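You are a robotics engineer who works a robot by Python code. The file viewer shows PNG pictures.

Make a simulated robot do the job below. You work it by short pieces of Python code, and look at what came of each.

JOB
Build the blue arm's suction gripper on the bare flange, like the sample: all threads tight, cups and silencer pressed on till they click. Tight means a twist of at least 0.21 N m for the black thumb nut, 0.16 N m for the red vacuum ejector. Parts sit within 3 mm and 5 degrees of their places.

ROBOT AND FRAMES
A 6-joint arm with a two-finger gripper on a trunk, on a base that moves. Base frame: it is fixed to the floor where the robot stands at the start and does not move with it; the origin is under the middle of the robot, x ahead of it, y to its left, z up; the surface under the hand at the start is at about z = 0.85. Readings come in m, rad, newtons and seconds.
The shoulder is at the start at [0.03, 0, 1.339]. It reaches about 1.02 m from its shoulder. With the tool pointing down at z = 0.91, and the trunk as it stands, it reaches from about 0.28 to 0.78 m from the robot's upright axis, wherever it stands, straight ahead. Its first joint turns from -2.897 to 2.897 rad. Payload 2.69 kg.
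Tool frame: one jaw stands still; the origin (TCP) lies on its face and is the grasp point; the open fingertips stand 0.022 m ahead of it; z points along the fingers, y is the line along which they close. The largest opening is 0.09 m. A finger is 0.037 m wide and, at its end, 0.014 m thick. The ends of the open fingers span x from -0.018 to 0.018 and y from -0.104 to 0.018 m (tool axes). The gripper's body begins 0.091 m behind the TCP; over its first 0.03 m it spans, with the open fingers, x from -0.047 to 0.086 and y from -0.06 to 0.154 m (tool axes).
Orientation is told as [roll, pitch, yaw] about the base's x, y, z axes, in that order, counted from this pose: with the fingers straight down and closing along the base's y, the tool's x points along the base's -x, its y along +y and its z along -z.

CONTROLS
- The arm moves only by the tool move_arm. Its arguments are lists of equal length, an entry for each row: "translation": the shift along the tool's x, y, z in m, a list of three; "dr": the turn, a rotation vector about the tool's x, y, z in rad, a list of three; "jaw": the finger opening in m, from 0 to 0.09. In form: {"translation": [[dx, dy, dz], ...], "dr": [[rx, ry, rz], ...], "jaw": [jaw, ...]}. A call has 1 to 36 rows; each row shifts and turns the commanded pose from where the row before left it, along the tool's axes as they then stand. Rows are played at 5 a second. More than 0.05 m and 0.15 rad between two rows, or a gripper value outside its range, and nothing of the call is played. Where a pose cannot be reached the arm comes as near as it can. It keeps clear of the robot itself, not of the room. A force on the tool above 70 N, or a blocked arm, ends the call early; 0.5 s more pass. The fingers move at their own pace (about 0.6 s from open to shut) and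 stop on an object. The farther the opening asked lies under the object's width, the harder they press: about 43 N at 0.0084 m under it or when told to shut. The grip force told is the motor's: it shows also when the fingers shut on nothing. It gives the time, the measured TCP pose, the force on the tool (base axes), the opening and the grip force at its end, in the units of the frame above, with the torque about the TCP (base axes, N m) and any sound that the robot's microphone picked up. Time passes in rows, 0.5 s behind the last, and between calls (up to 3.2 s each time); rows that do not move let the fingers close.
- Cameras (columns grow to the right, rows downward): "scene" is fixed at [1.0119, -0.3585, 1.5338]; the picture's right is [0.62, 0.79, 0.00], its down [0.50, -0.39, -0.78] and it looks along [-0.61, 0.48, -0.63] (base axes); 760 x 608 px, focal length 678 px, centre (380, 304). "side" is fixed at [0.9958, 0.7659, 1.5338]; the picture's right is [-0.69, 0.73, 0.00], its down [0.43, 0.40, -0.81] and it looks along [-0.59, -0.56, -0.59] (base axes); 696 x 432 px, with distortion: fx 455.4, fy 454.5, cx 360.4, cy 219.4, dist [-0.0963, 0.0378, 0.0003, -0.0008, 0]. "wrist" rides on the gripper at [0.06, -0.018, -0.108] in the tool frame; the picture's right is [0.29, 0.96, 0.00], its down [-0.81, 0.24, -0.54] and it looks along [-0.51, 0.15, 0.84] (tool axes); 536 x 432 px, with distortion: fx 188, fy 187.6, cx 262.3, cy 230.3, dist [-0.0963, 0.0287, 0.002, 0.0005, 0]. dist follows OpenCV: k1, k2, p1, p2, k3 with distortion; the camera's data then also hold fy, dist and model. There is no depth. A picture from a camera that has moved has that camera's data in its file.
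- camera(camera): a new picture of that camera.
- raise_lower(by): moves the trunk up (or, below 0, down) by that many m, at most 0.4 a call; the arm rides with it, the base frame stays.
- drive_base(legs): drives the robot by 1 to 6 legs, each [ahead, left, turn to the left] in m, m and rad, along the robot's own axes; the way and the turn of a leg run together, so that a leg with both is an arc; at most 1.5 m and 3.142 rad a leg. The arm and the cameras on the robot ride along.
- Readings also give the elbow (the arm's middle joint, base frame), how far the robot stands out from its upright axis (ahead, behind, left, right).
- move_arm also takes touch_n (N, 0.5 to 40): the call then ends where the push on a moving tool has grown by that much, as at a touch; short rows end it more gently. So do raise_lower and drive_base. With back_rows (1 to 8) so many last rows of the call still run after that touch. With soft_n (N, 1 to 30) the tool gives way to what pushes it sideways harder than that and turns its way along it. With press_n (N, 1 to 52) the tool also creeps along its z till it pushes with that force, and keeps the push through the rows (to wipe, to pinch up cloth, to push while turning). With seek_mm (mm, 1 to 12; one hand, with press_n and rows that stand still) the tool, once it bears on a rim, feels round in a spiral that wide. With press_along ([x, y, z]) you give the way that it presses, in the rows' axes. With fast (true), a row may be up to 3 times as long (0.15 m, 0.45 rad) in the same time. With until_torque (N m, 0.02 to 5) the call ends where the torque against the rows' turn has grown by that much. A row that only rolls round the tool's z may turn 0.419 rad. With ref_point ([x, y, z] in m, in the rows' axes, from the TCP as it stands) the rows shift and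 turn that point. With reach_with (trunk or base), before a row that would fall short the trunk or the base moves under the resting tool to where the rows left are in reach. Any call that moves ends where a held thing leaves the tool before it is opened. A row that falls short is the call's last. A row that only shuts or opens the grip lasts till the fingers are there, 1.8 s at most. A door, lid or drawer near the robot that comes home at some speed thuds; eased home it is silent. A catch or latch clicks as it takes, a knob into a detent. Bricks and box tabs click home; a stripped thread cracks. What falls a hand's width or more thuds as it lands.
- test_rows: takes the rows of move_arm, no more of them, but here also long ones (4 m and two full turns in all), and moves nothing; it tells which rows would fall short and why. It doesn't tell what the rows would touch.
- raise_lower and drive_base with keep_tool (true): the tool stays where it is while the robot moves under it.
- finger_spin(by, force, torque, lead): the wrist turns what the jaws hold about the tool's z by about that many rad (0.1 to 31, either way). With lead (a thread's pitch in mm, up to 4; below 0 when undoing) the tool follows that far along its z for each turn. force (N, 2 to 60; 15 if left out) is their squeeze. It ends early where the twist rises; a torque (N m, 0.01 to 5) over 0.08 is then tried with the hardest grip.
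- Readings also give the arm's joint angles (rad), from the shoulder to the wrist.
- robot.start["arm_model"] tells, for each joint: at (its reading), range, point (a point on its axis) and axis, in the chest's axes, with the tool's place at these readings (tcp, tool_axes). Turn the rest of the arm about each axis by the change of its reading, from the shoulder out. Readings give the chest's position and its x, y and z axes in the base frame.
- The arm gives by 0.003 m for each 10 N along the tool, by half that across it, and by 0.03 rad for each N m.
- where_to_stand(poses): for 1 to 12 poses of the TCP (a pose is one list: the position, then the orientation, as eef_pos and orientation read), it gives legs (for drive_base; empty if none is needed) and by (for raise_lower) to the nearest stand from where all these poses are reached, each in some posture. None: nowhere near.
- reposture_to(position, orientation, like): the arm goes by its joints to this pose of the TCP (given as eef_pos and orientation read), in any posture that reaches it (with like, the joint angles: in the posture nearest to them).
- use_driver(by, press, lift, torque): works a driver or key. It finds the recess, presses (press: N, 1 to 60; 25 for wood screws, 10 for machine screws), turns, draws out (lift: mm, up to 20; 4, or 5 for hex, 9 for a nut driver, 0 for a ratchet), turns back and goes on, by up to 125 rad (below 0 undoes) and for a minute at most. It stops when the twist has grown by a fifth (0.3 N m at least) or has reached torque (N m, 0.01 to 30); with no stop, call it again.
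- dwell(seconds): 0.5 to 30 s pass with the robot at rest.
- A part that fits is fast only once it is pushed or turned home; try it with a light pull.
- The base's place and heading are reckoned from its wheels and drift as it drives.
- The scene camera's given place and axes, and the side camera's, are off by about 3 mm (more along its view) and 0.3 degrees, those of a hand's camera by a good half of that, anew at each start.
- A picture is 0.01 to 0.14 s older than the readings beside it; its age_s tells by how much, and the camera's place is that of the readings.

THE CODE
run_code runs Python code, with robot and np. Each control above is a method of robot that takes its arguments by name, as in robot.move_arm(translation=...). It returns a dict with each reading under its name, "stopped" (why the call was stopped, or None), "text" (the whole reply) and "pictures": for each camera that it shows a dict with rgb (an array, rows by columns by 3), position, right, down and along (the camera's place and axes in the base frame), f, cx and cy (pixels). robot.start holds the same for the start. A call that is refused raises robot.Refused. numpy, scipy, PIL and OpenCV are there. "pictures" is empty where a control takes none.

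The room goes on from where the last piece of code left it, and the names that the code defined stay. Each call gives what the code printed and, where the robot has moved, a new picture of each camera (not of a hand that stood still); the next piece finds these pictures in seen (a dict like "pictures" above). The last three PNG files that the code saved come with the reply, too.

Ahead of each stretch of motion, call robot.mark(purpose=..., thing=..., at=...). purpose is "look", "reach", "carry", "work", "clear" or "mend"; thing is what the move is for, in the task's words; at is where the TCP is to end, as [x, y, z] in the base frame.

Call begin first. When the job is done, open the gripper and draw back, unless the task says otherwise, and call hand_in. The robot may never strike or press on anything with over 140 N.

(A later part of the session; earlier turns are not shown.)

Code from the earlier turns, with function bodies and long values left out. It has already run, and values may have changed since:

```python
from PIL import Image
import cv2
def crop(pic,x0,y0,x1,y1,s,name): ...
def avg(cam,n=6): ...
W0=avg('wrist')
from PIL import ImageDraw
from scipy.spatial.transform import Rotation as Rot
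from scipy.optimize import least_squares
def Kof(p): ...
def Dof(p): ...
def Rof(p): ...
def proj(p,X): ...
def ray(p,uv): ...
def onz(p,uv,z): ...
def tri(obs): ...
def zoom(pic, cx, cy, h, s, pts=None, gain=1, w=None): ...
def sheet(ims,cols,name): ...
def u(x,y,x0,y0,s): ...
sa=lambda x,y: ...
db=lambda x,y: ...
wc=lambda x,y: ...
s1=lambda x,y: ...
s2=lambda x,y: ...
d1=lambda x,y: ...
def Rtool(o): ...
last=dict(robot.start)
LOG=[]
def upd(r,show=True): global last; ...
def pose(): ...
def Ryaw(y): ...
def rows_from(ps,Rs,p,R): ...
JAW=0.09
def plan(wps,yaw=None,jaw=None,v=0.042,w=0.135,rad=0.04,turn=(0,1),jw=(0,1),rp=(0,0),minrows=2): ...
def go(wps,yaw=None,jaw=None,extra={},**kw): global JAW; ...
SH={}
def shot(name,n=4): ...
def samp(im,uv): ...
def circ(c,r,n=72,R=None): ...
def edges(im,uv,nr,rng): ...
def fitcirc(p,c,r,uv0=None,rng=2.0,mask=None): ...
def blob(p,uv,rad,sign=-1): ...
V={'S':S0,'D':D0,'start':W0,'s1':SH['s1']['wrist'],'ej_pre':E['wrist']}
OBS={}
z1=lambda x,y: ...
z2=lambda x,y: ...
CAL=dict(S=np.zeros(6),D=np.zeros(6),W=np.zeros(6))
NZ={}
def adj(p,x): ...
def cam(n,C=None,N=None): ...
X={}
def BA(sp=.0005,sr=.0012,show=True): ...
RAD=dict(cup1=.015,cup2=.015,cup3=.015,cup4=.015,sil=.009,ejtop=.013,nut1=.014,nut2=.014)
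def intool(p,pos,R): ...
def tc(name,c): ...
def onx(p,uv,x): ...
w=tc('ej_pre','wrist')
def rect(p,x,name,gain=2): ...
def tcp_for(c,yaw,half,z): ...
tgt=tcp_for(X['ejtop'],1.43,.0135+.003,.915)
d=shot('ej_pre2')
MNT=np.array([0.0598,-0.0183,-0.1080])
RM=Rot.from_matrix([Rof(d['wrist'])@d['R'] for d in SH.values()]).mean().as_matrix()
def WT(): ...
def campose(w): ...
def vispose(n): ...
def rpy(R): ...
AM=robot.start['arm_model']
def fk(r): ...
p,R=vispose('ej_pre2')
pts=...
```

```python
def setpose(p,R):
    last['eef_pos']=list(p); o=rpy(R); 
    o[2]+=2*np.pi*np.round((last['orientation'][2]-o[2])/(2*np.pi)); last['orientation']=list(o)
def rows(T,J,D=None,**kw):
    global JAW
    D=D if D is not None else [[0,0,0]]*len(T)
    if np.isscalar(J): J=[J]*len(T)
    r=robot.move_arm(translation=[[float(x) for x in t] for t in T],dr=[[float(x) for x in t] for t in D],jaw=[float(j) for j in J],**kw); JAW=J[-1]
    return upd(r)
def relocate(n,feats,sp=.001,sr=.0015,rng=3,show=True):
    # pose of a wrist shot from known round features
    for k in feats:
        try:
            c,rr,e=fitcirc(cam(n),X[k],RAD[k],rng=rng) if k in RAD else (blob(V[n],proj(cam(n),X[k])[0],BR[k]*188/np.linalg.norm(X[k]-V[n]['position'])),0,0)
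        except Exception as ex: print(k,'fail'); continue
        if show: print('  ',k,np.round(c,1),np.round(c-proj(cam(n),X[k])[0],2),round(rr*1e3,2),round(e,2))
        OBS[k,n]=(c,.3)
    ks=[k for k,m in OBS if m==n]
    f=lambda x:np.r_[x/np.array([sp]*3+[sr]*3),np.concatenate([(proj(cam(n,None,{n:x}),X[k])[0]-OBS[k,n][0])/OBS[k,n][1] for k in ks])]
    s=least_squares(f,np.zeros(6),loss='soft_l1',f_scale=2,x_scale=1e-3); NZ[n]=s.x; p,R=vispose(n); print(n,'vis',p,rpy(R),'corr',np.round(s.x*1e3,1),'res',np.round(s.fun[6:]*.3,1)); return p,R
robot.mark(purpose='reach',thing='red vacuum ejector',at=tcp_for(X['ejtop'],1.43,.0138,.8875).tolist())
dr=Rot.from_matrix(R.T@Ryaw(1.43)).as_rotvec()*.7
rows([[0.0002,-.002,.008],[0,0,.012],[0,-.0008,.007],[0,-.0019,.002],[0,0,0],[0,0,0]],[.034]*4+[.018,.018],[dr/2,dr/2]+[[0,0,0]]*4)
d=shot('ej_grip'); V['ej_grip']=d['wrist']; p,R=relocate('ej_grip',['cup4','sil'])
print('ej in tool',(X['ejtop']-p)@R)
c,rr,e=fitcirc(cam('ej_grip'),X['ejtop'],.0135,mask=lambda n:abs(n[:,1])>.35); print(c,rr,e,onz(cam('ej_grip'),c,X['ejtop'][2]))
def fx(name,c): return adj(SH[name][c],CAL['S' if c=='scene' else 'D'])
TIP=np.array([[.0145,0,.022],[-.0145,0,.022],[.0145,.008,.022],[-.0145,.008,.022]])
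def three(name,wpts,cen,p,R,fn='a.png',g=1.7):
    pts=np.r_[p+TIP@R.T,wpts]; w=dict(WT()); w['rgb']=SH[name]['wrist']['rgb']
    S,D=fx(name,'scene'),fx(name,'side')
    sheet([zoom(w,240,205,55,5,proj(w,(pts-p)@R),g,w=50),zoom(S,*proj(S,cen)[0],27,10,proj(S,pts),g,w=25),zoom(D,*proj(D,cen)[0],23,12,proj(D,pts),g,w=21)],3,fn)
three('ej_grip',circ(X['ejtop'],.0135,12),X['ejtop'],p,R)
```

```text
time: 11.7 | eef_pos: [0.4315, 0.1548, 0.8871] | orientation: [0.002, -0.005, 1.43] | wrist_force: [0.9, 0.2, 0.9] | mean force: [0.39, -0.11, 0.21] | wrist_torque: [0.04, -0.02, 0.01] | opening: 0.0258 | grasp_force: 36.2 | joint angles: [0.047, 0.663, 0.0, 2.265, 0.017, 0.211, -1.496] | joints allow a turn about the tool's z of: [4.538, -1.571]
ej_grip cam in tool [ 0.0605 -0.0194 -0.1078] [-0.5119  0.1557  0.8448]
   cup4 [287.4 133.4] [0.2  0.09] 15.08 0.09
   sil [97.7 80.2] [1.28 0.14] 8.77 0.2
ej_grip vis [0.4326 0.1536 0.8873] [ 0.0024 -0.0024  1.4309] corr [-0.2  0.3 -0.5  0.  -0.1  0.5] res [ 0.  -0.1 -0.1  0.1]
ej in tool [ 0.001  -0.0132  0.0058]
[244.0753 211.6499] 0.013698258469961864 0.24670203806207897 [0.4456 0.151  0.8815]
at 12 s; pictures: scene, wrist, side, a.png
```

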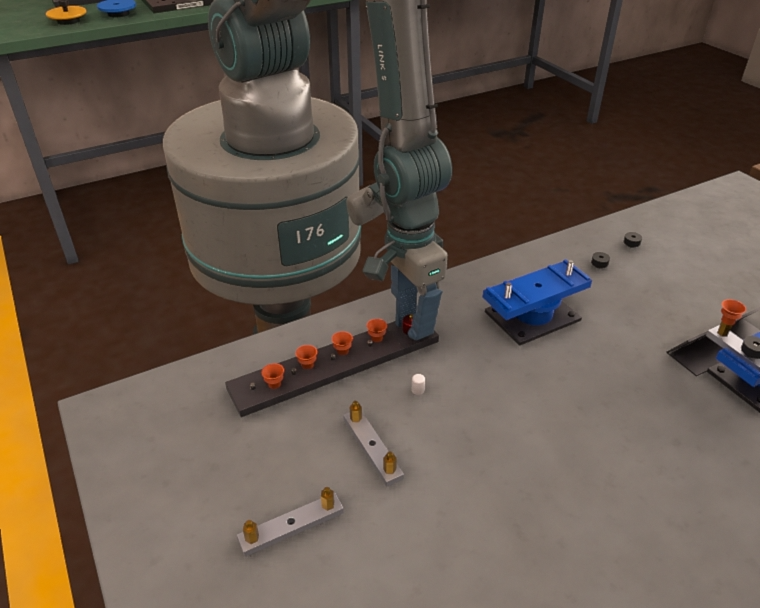

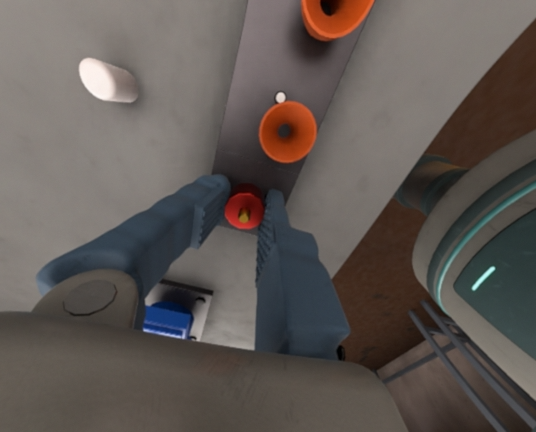

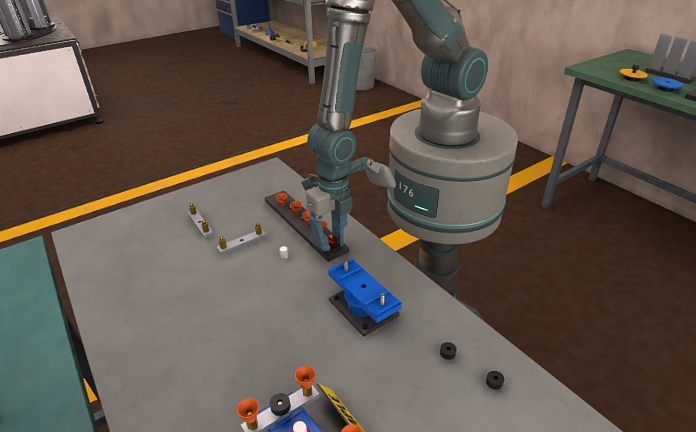

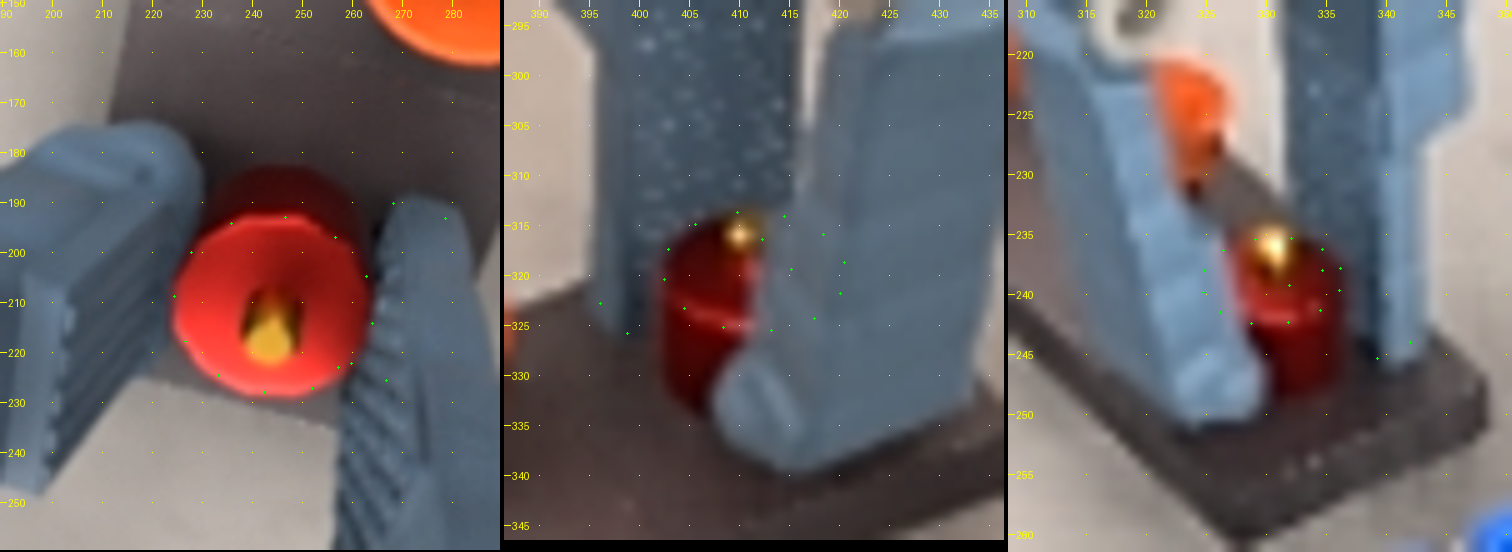

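```python
def tcp_to(c,yaw,off,z):
    q=np.array(c)-Ryaw(yaw)@np.array([off[0],off[1],0]); q[2]=z; return q
setpose(p,R); OFF=np.array([.001,-.0132,.0058])
tgt=tcp_to(X['hole'],1.43,OFF,.992)
robot.mark(purpose='carry',thing='red vacuum ejector',at=tgt.tolist())
go([[p[0],p[1],.992],tgt],yaw=1.43,rad=.05,v=.035)
d=shot('ej_hov'); V['ej_hov']=d['wrist']; p,R=campose(d['wrist'])
zoom(d['wrist'],245,185,90,6,proj(cam('ej_hov'),[X[k] for k in('hole','stud1top','stud2top','stud1bot','stud2bot','nut1')]),1.3,w=70).save('b.png')
c=p+R@OFF
three('ej_hov',np.r_[circ(c,.0135,12),circ(c-[0,0,.018],.0135,12),[c-[0,0,.028]]],c-[0,0,.01],p,R)
```

```text
time: 14.4 | eef_pos: [0.5132, 0.3338, 0.9915] | orientation: [0.002, -0.003, 1.43] | wrist_force: [0.2, -0.2, -0.9] | wrist_torque: [-0.03, -0.02, 0.03] | opening: 0.0258 | grasp_force: 35.4 | joint angles: [-0.325, 0.567, 0.0, 1.941, 0.005, 0.632, -1.114] | joints allow a turn about the tool's z of: [4.014, -1.92]
   rows 11 err mm [-0.7442  0.9869 -0.5   ]
ej_hov cam in tool [ 0.0595 -0.0195 -0.1084] [-0.5136  0.1565  0.8436]
at 14 s; pictures: scene, wrist, side, b.png, a.png
```

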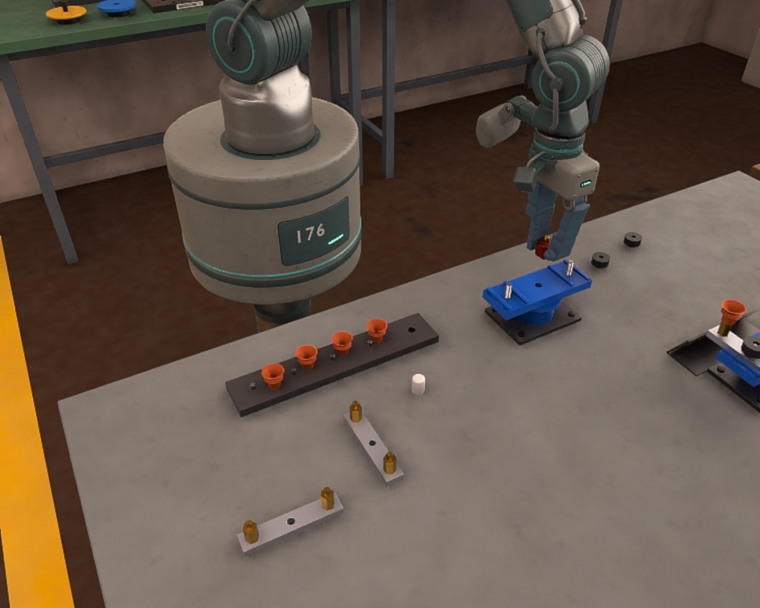

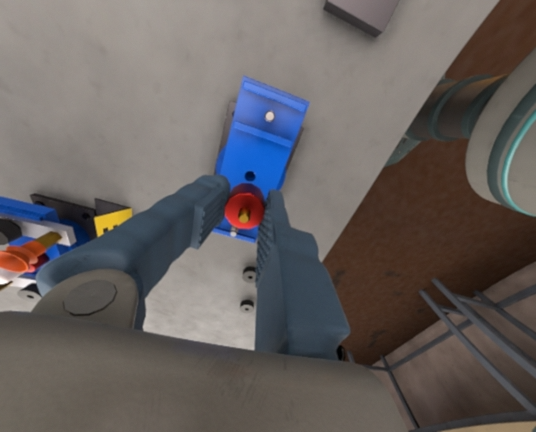

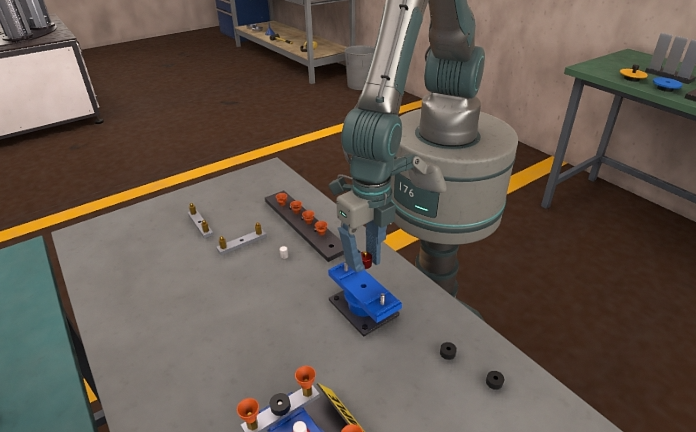

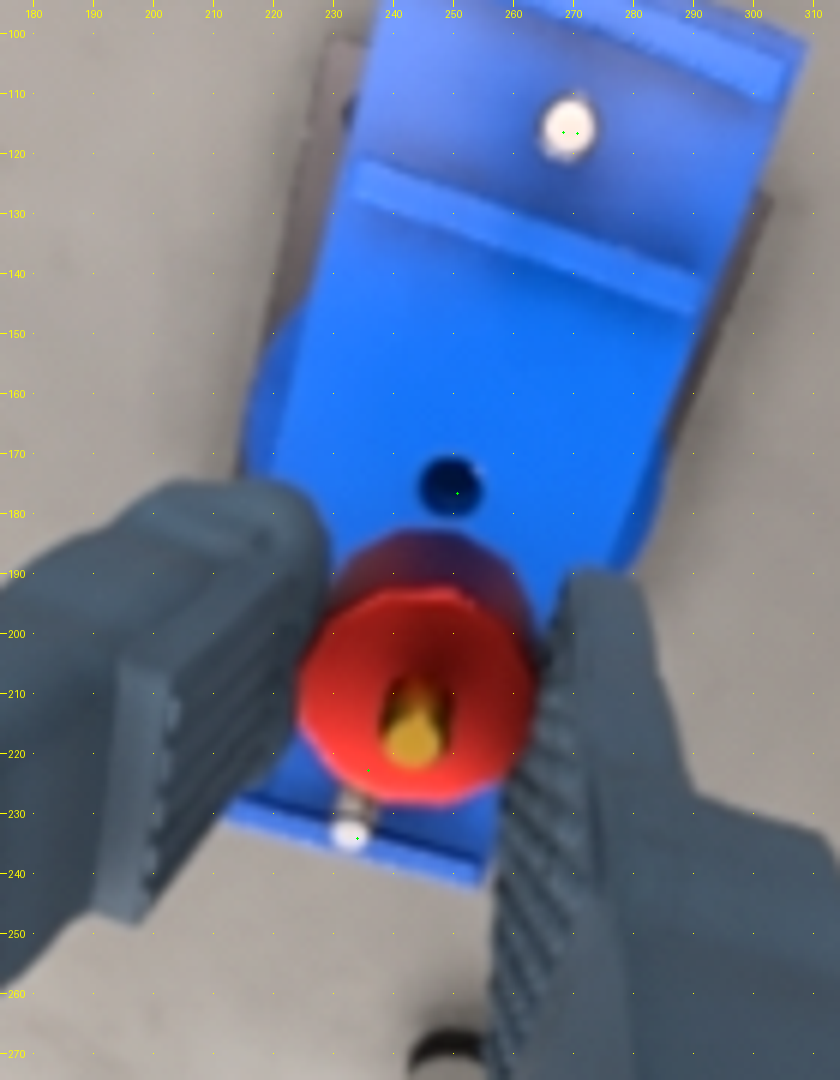

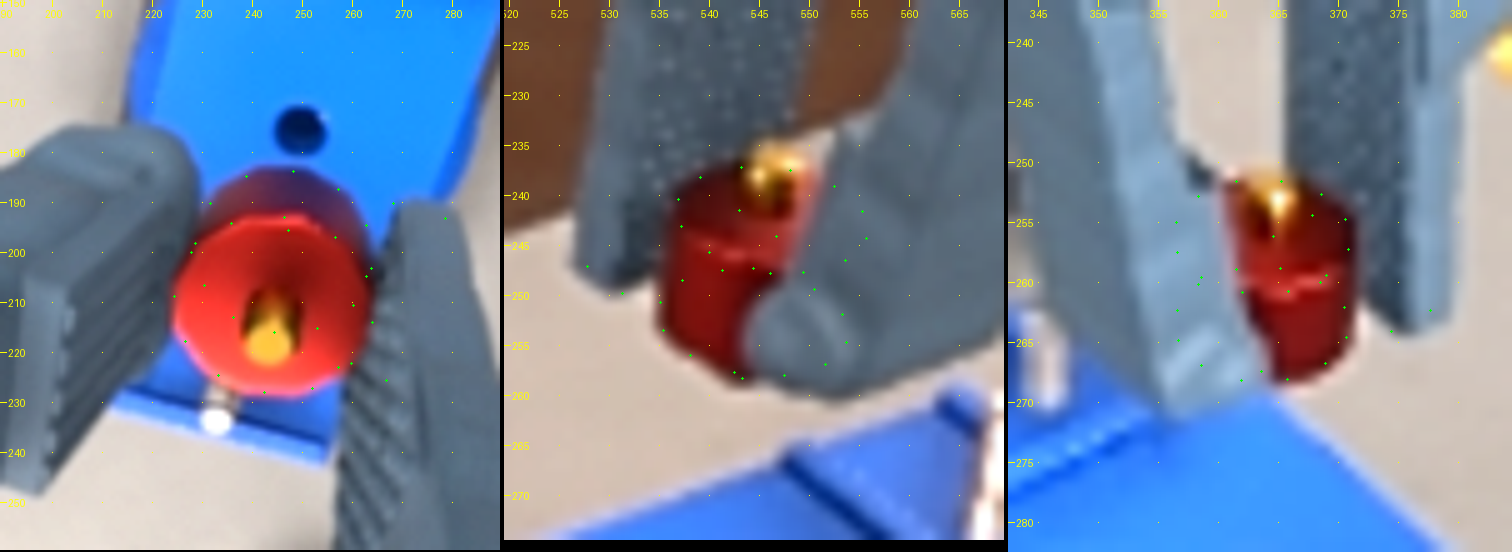

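```python
n='ej_hov'
RAD.update(hole=.0055,stud1top=.0035,stud2top=.0035)
for k,uv in dict(hole=(249.5,175.7),stud1top=(269.3,115.5),stud2top=(232.7,233.3)).items():
    c,rr,e=fitcirc(cam(n),X[k],RAD[k],uv0=uv,rng=1.5); print(k,c,rr,e); OBS[k,n]=(c,.25 if k=='hole' else .35)
for k in ('nut1','nut2'):
    c=blob(V[n],proj(cam(n),X[k])[0]-[1,.7],2.6); print(k,c,c-proj(cam(n),X[k])[0]); OBS[k,n]=(c,.5)
BA(sp=.0008,sr=.0015,show=('hole','stud1top','stud2top','nut1','nut2','ejtop'))
p,R=vispose(n); print(p,rpy(R),'hole in tool',(X['hole']-p)@R)
pg,Rg=vispose('ej_grip'); print('ej in tool',(X['ejtop']-pg)@Rg)
def topview(pc,cen,yaw,hw,hh,res=.0002,gain=1.3,st=10):
    a=np.arange(-hw,hw,res); b=np.arange(-hh,hh,res); A,B=np.meshgrid(a,b)
    ex=np.array([np.cos(yaw),np.sin(yaw),0]); ey=np.array([-np.sin(yaw),np.cos(yaw),0])
    uv=proj(pc,np.array(cen)+A.reshape(-1,1)*ex-B.reshape(-1,1)*ey).reshape(*A.shape,2).astype(np.float32)
    I=Image.fromarray(np.clip(cv2.remap(pc['rgb'],uv[...,0],uv[...,1],cv2.INTER_CUBIC)*float(gain),0,255).astype(np.uint8)); d=ImageDraw.Draw(I)
    for x in range(-200,200,st):
        Xp=(x/1e3+hw)/res; d.text((Xp,0),str(x),fill='yellow')
        for y in range(-200,200,st):
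            Yp=(-y/1e3+hh)/res; d.ellipse([Xp-1,Yp-1,Xp+1,Yp+1],fill='lime'); d.text((0,Yp),str(y),fill='yellow')
    return I
dd=X['stud2top']-X['stud1top']; FY=np.arctan2(dd[1],dd[0]); print(FY,np.linalg.norm(dd))
topview(cam(n),X['hole'],FY,.09,.045,res=.000125).save('a.png')
zoom(V[n],60,245,60,8,gain=1.3,w=70).save('b.png')
```

```text
hole [249.5794 175.8986] 0.005290817363674153 0.09350040090326697
stud1top [269.3851 115.7741] 0.0030688676327710676 0.09703228456963889
stud2top [232.8519 233.6514] 0.0030824733848377507 0.09831189981513638
nut1 [249.8975 276.8738] [-0.8161 -0.2779]
nut2 [246.4053 308.8129] [-0.5462 -0.2108]
cost 35.76180883520695 132
S [ 1.   1.6 -0.2  3.3 -5.2 -5.2] +- [2.1 2.3 2.5 2.5 2.1 2.2]
D [-1.2  0.7  0.2 -2.4 -0.9  0.9] +- [2.2 2.3 3.  2.4 2.2 2.3]
W [ 0.3  0.3 -0.3  1.6  1.8  1.8] +- [0.8 1.  1.5 2.  1.9 1.9]
  start [ 1.2  0.3 -0.3  1.   1.9 -2.7]
  s1 [-0.1  0.1 -0.1  0.2  0.5  0.4]
  ej_pre [-0.3 -1.1  0.9 -0.1 -0.4  0.2]
  ej_pre2 [ 0.2  0.6 -0.7  0.1  0.5 -0.3]
  ej_grip [-0.3  0.  -0.4 -0.1  0.1  0.3]
  ej_hov [ 0.7  0.4  0.3  0.2 -0.4 -0.1]
ejtop [0.4457 0.1509 0.8812] [0.8 0.9 1.8] {'S': (-0.1, -0.1), 'D': (-0.5, 0.3), 'start': (-0.0, -0.0), 's1': (0.0, -0.2), 'ej_pre': (-0.0, -0.0), 'ej_pre2': (0.0, 0.1)}
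hole [0.5274 0.3299 0.9096] [1.  1.  1.7] {'S': (-0.1, 0.0), 'D': (-0.1, 0.0), 'start': (0.1, -0.1), 's1': (0.1, 0.1), 'ej_pre': (-0.0, -0.0), 'ej_hov': (0.0, 0.1)}
nut1 [0.5068 0.5221 0.8656] [1.3 1.5 2. ] {'S': (-0.1, -0.0), 'D': (0.0, 0.1), 'start': (-0.1, 0.2), 's1': (-0.2, 0.4), 'ej_hov': (0.1, -0.1)}
nut2 [0.5034 0.618  0.8656] [1.4 1.7 2. ] {'S': (0.0, 0.1), 'D': (0.1, -0.1), 'start': (0.2, 0.2), 's1': (-0.4, 0.3), 'ej_hov': (-0.1, -0.1)}
stud1top [0.5175 0.2725 0.9337] [1.  1.  1.7] {'S': (0.1, -0.3), 'D': (0.0, 0.0), 'start': (-0.3, 0.1), 's1': (-0.1, -0.2), 'ej_hov': (-0.0, -0.0)}
stud2top [0.5372 0.3871 0.9337] [1.1 1.2 1.7] {'S': (0.3, 0.2), 'D': (0.0, -0.1), 'start': (-0.1, 0.0), 's1': (0.1, -0.2), 'ej_hov': (0.1, -0.0)}
[0.5134 0.3343 0.9919] [ 0.004  -0.0024  1.4306] hole in tool [ 0.0026 -0.0148  0.0823]
ej in tool [ 0.0008 -0.0132  0.0058]
1.4008249560142976 0.11626831104289322
at 14 s; pictures: a.png, b.png
```

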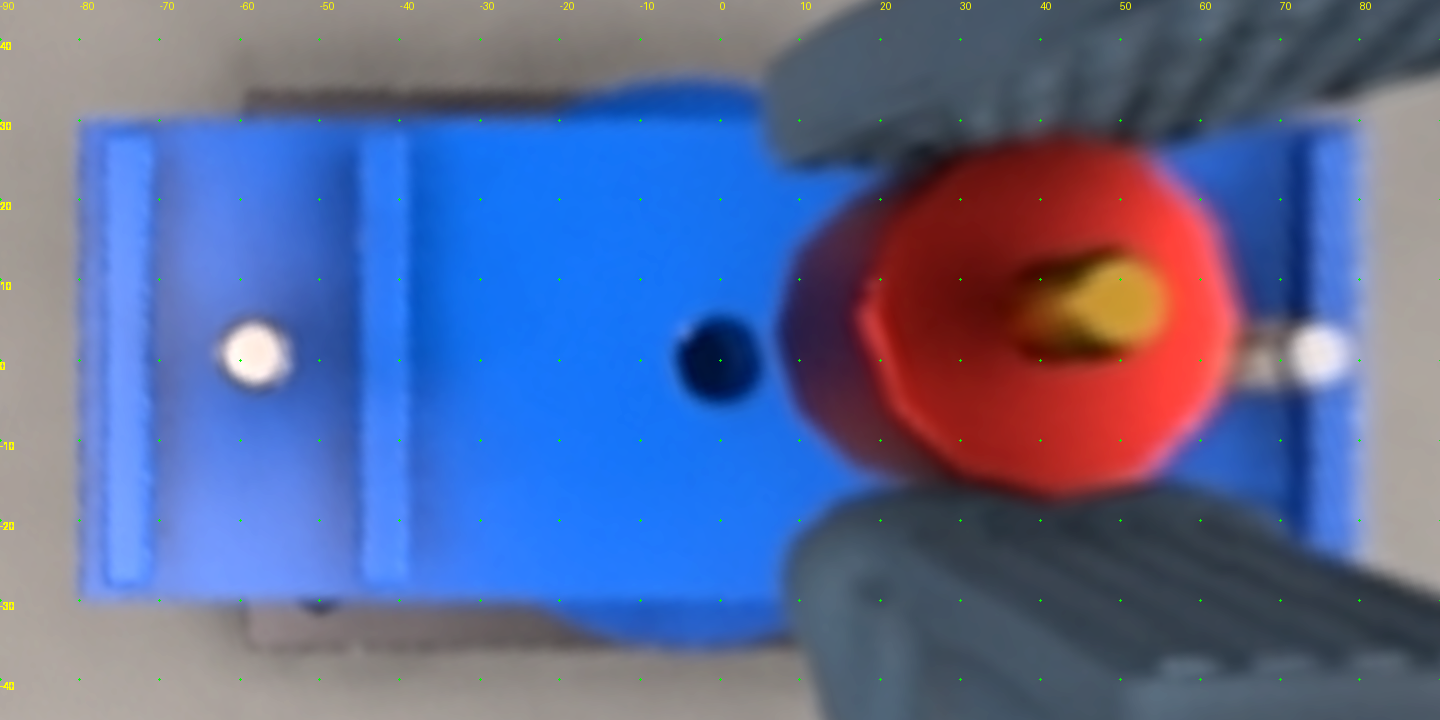

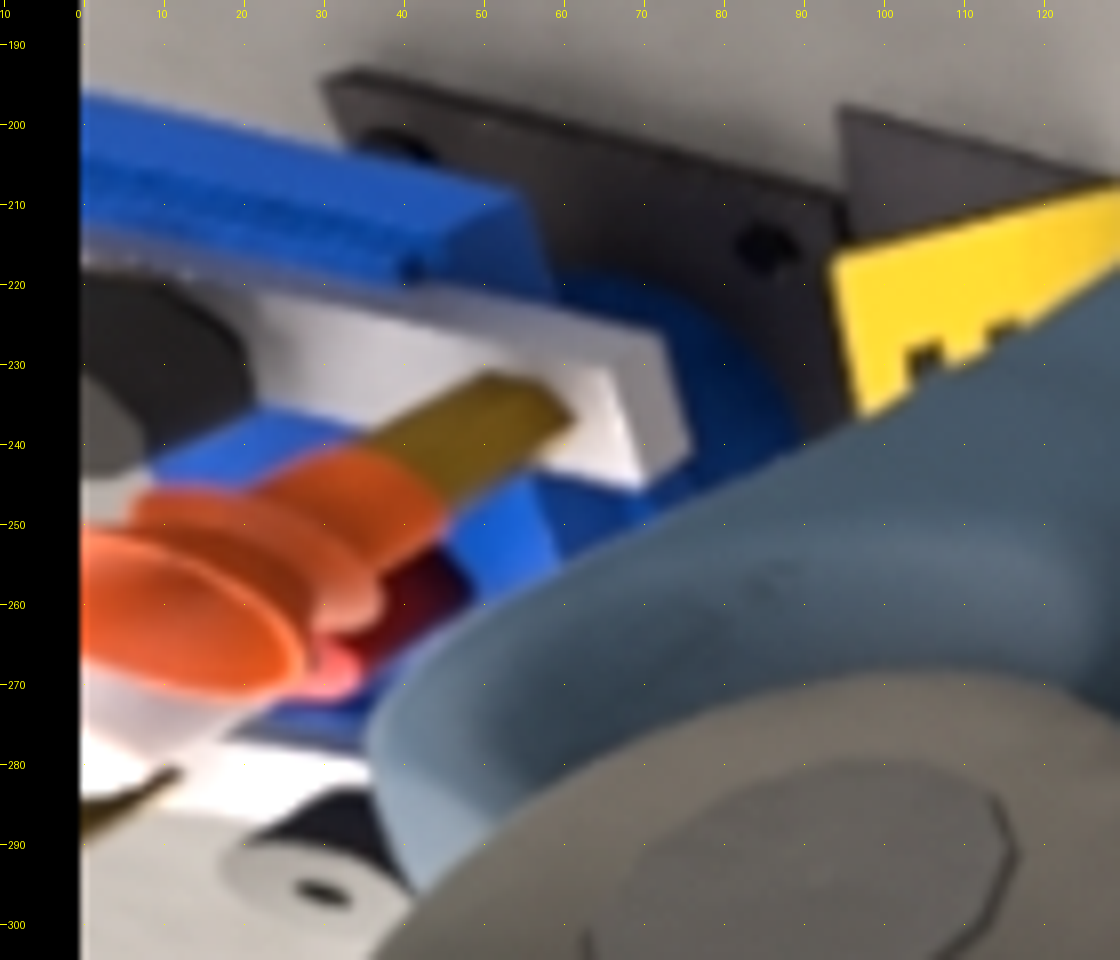

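```python
RAD.update(hole=.0053,stud1top=.0031,stud2top=.0031)
OFF=np.array([.0009,-.0132,.0058]); setpose(p,R)
tgt=tcp_to(X['hole'],1.43,OFF,.950)
robot.mark(purpose='carry',thing='red vacuum ejector',at=tgt.tolist())
go([tgt],yaw=1.43,v=.02,rp=(.001,-.001))
n='ej_hov2'; d=shot(n); V[n]=d['wrist']; p,R=relocate(n,['stud1top','stud2top'])
print('hole in tool',(X['hole']-p)@R)
c=p+R@OFF
three(n,np.r_[circ(c,.0135,12),circ(X['hole'],.0053,12),[X['stud2top']]],c-[0,0,.02],p,R)
```

```text
time: 16.3 | eef_pos: [0.5145, 0.332, 0.9497] | orientation: [-0.002, 0.004, 1.432] | wrist_force: [0.3, 0.2, 0.0] | wrist_torque: [-0.02, 0.01, 0.04] | opening: 0.0258 | grasp_force: 35.8 | joint angles: [-0.323, 0.648, 0.0, 1.948, -0.009, 0.541, -1.101] | joints allow a turn about the tool's z of: [4.014, -1.92]
   rows 5 err mm [ 0.0742 -0.6107 -0.3   ]
ej_hov2 cam in tool [ 0.0599 -0.018  -0.107 ] [-0.5139  0.1523  0.8442]
   stud1top [274.  120.3] [ 0.9  -1.22] 3.04 0.1
   stud2top [228.1 262.6] [ 0.38 -0.98] 3.18 0.1
ej_hov2 vis [0.5149 0.3325 0.9491] [-0.004   0.0044  1.4303] corr [-0.5  0.7 -0.   0.3 -0.1  0.4] res [-0.1 -0.   0.1  0.1]
hole in tool [ 0.0007 -0.0126  0.0396]
at 16 s; pictures: scene, wrist, side, a.png
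```

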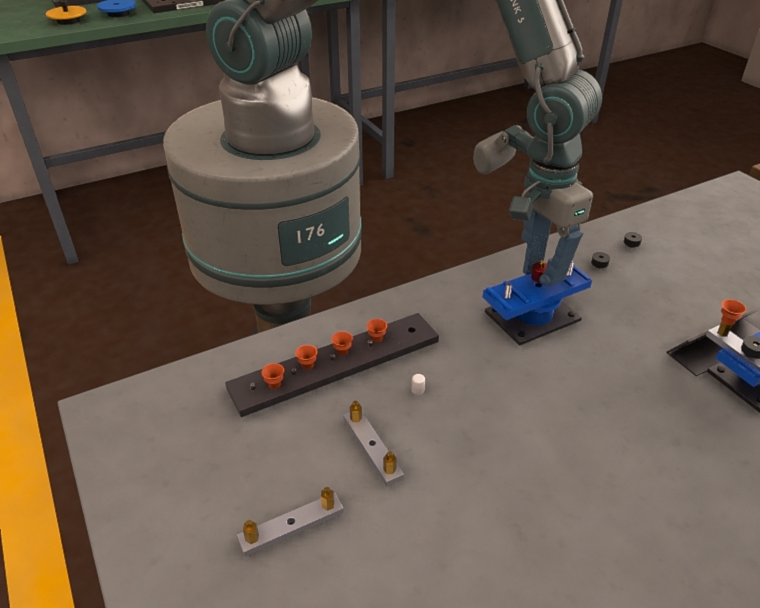

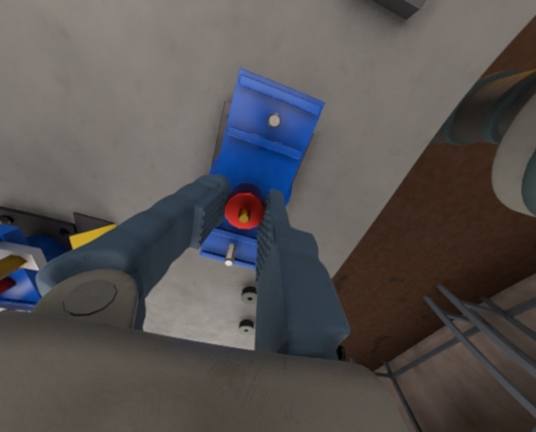

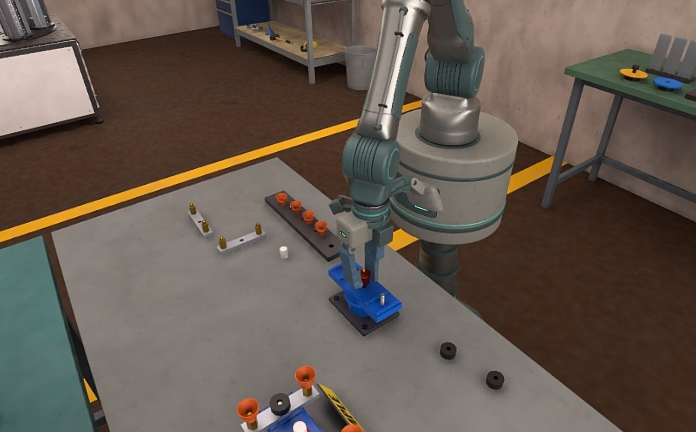

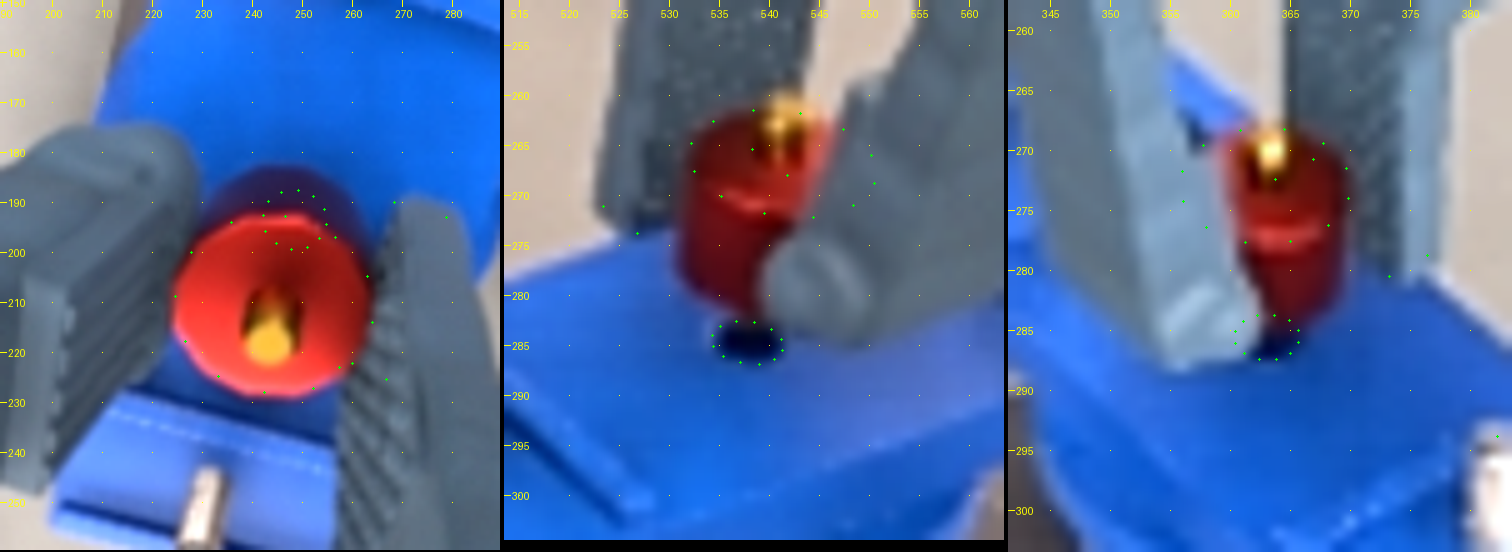

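```python
robot.mark(purpose='carry',thing='red vacuum ejector',at=tcp_to(X['hole'],1.43,OFF,.939).tolist())
rows([[-.0001,.0003,.002]]*2+[[0,0,.0015]]*7,JAW,touch_n=4)
n='ej_t'; d=shot(n); V[n]=d['wrist']; p,R=relocate(n,['stud1top','stud2top'])
print('hole in tool',(X['hole']-p)@R)
c=p+R@OFF
three(n,np.r_[circ(c,.0135,12),circ(X['hole'],.0053,12),[X['stud2top']]],c-[0,0,.02],p,R)
```

```text
time: 18.2 | eef_pos: [0.5145, 0.3331, 0.9407] | orientation: [0.004, 0.002, 1.435] | wrist_force: [0.2, 3.1, -2.1] | wrist_torque: [0.05, 0.04, 0.02] | opening: 0.0257 | grasp_force: 35.5 | joint angles: [-0.321, 0.663, 0.0, 1.946, 0.0, 0.531, -1.114] | joints allow a turn about the tool's z of: [4.014, -1.92] | stopped in row 7: the force on the tool changed by as much as was asked; the commanded pose now lies on the row's line, as far along as the tool got
ej_t cam in tool [ 0.0606 -0.0184 -0.1079] [-0.5123  0.1516  0.8453]
   stud1top [273.8 120.4] [-1.03 -1.31] 3.04 0.09
   stud2top [225.7 268.8] [-0.75 -1.28] 3.12 0.09
ej_t vis [0.5142 0.3325 0.9411] [0.001  0.0042 1.434 ] corr [ 0.5  0.9 -0.3  0.3 -0.3  0.3] res [-0.  -0.   0.1  0.1]
hole in tool [ 0.0007 -0.0134  0.0315]
at 18 s; pictures: scene, wrist, side, a.png
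```

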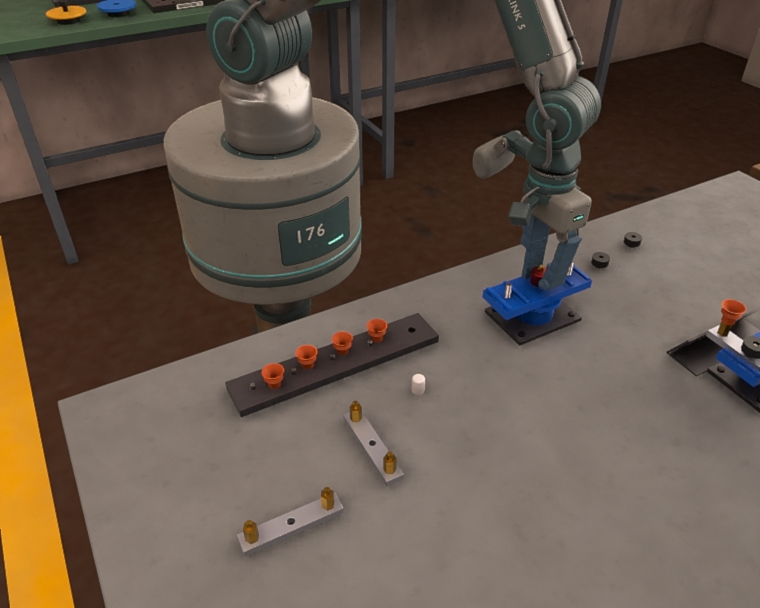

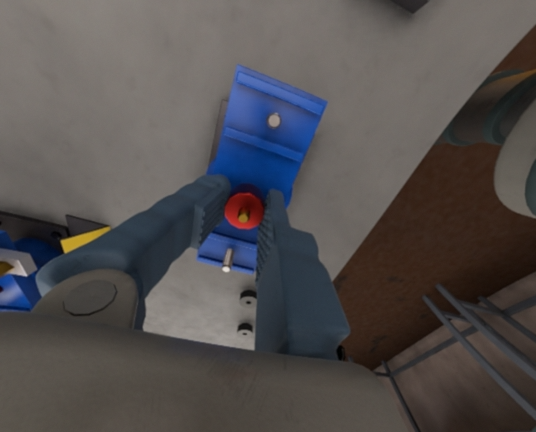

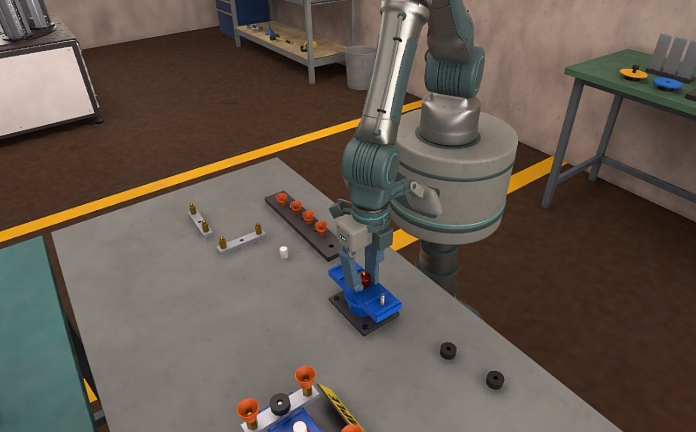

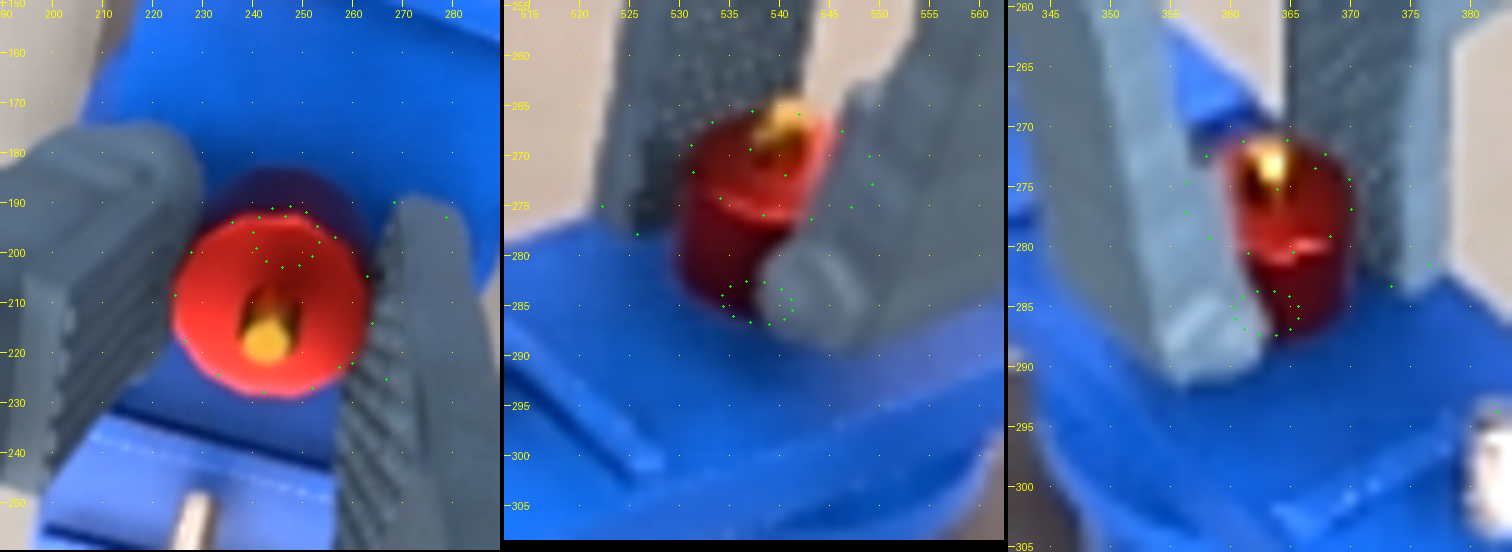

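```python
robot.mark(purpose='work',thing='red vacuum ejector',at=tcp_to(X['hole'],1.43,OFF,.936).tolist())
r=upd(robot.finger_spin(by=6.28,force=15,torque=0.23,lead=1.0)); JAW=r['opening']
def ejcheck(n):
    d=shot(n); V[n]=d['wrist']; p,R=relocate(n,['stud1top','stud2top'])
    print('hole in tool',(X['hole']-p)@R)
    w=cam(n); c0=X['hole']+[0,0,.023]
    c,rr,e=fitcirc(w,c0,.0135,rng=3,mask=lambda n:abs(n[:,1])>.3)
    zs=np.arange(.015,.035,.0001); uv=proj(w,X['hole']+np.outer(zs,[0,0,1])); k=np.linalg.norm(uv-c,axis=1).argmin(); print('top height',zs[k],uv[k]-c,c,rr)
    three(n,circ(X['hole']+[0,0,zs[k]],.0135,12),c0,p,R); return p,R
p,R=ejcheck('ej_s1')
```

```text
time: 30.0 | eef_pos: [0.5321, 0.3433, 0.9399] | orientation: [0.008, -0.007, -0.679] | wrist_force: [1.3, 2.2, 1.0] | mean force: [-0.02, 3.42, 0.94] | wrist_torque: [0.02, 0.01, 0.03] | opening: 0.0407 | grasp_force: 0.1 | joint angles: [-0.332, 0.689, 0.0, 1.892, -0.003, 0.546, 1.011] | fingers rolled: 2.129 | strokes: 3 | stopped: the twist at the wrist rose to the torque asked for
ej_s1 cam in tool [ 0.0603 -0.0171 -0.1088] [-0.5145  0.1542  0.8435]
   stud1top [166.8 232.8] [0.18 0.24] 3.45 0.44
   stud2top [325.8 201.9] [1.56 0.46] 3.09 0.18
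ej_s1 vis [0.5324 0.3437 0.9397] [ 0.0066 -0.0074 -0.6785] corr [-0.7 -0.3  0.9 -0.   0.1  0.6] res [ 0.1  0.1 -0.1 -0.1]
hole in tool [-0.0045 -0.0141  0.0301]
top height 0.025899999999999933 [-0.1651 -0.0375] [241.3715 219.2333] 0.013324910396733697
at 30 s; pictures: scene, wrist, side, a.png
```

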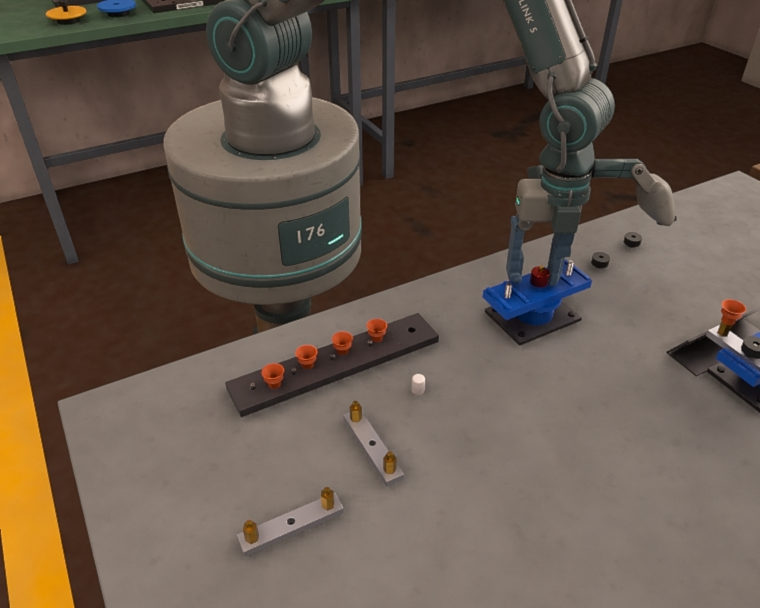

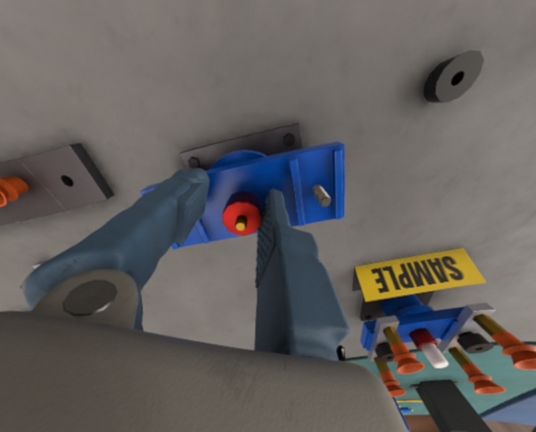

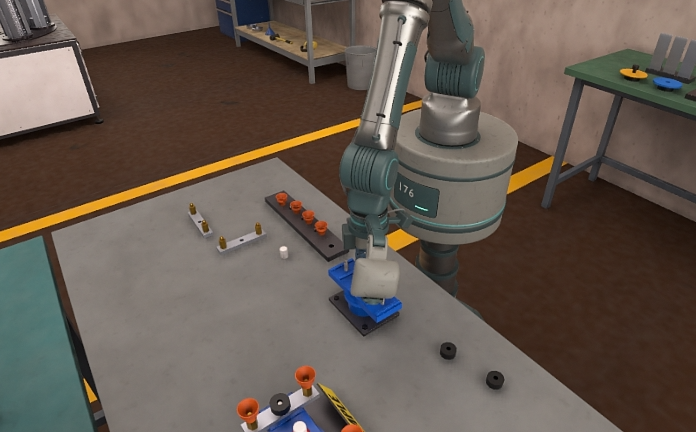

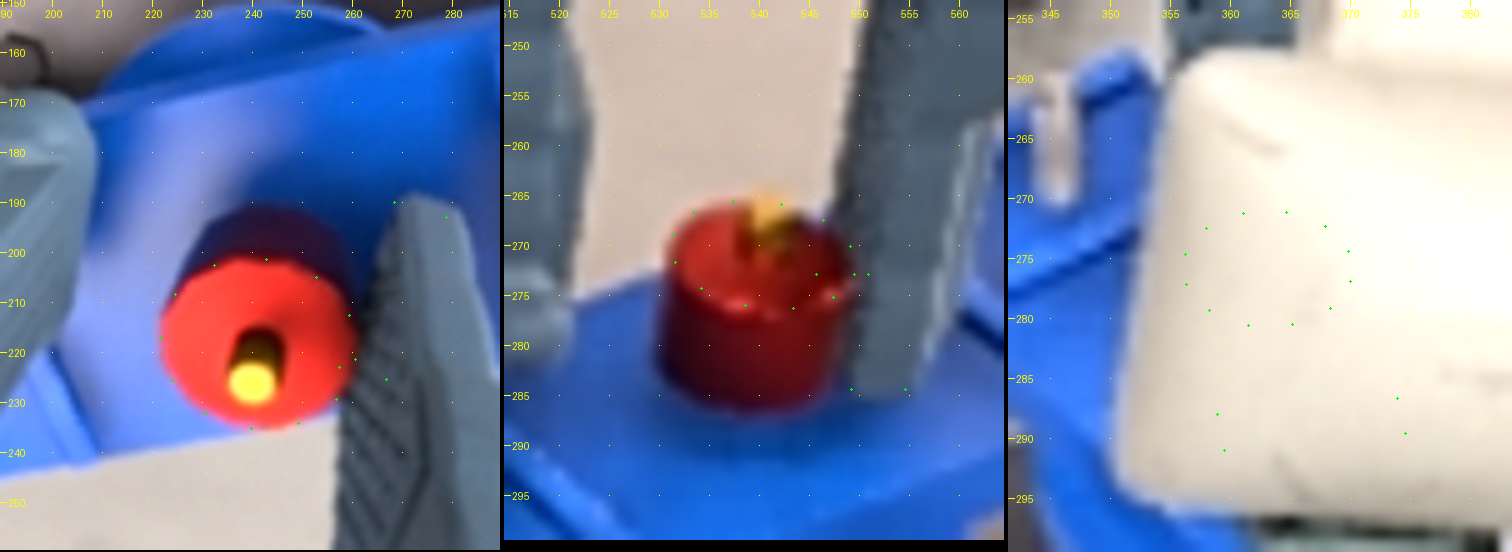

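```python
def wt(n):
    w=dict(WT()); w['rgb']=SH[n]['wrist']['rgb']; return w
print(onz(WT(),(241.37,219.23),.0045), onz(WT(),(244.08,211.65),.0058))
def twist(r,off):
    Rr=Rtool(r['orientation']); f=np.array(r.get('mean force',r['wrist_force'])); t=np.array(r['wrist_torque'])-np.cross(Rr@np.array(off),f)
    print('   F tool',np.round(f@Rr,1),'twist about axis',round(t[2],3)); return t[2]
robot.mark(purpose='work',thing='red vacuum ejector',at=tcp_to(X['hole'],-2.3,[0,-.0131],.939).tolist())
rows([[-.001,.002,0],[-.0035,0,0],[0,-.0017,-.0005],[0,0,0],[0,0,0]],[.034,.034,.0238,.0238,.0238]); twist(last,[0,-.0131,0])
d=shot('ej_g2'); c,rr,e=fitcirc(wt('ej_g2'),[0,-.0132,.005],.0135,mask=lambda n:abs(n[:,1])>.3); print(c,rr,onz(WT(),c,.005))
```

```text
[-0.0049 -0.0138  0.0045] [ 0.0007 -0.0134  0.0058]
time: 31.1 | eef_pos: [0.5336, 0.3422, 0.9405] | orientation: [0.014, -0.001, -0.671] | wrist_force: [-0.5, 5.3, 1.7] | mean force: [-1.68, 4.22, 0.07] | wrist_torque: [0.02, 0.01, 0.01] | opening: 0.0264 | grasp_force: 12.3 | joint angles: [-0.321, 0.691, 0.0, 1.888, 0.012, 0.546, 0.981] | joints allow a turn about the tool's z of: [1.92, -4.014]
   F tool [ 3.9  2.3 -0. ] twist about axis 0.062
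ej_g2 cam in tool [ 0.0584 -0.0176 -0.1085] [-0.515   0.1538  0.8433]
[242.4695 215.8053] 0.01299966244547804 [-0.0023 -0.0137  0.005 ]
at 31 s; pictures: scene, wrist, side
```

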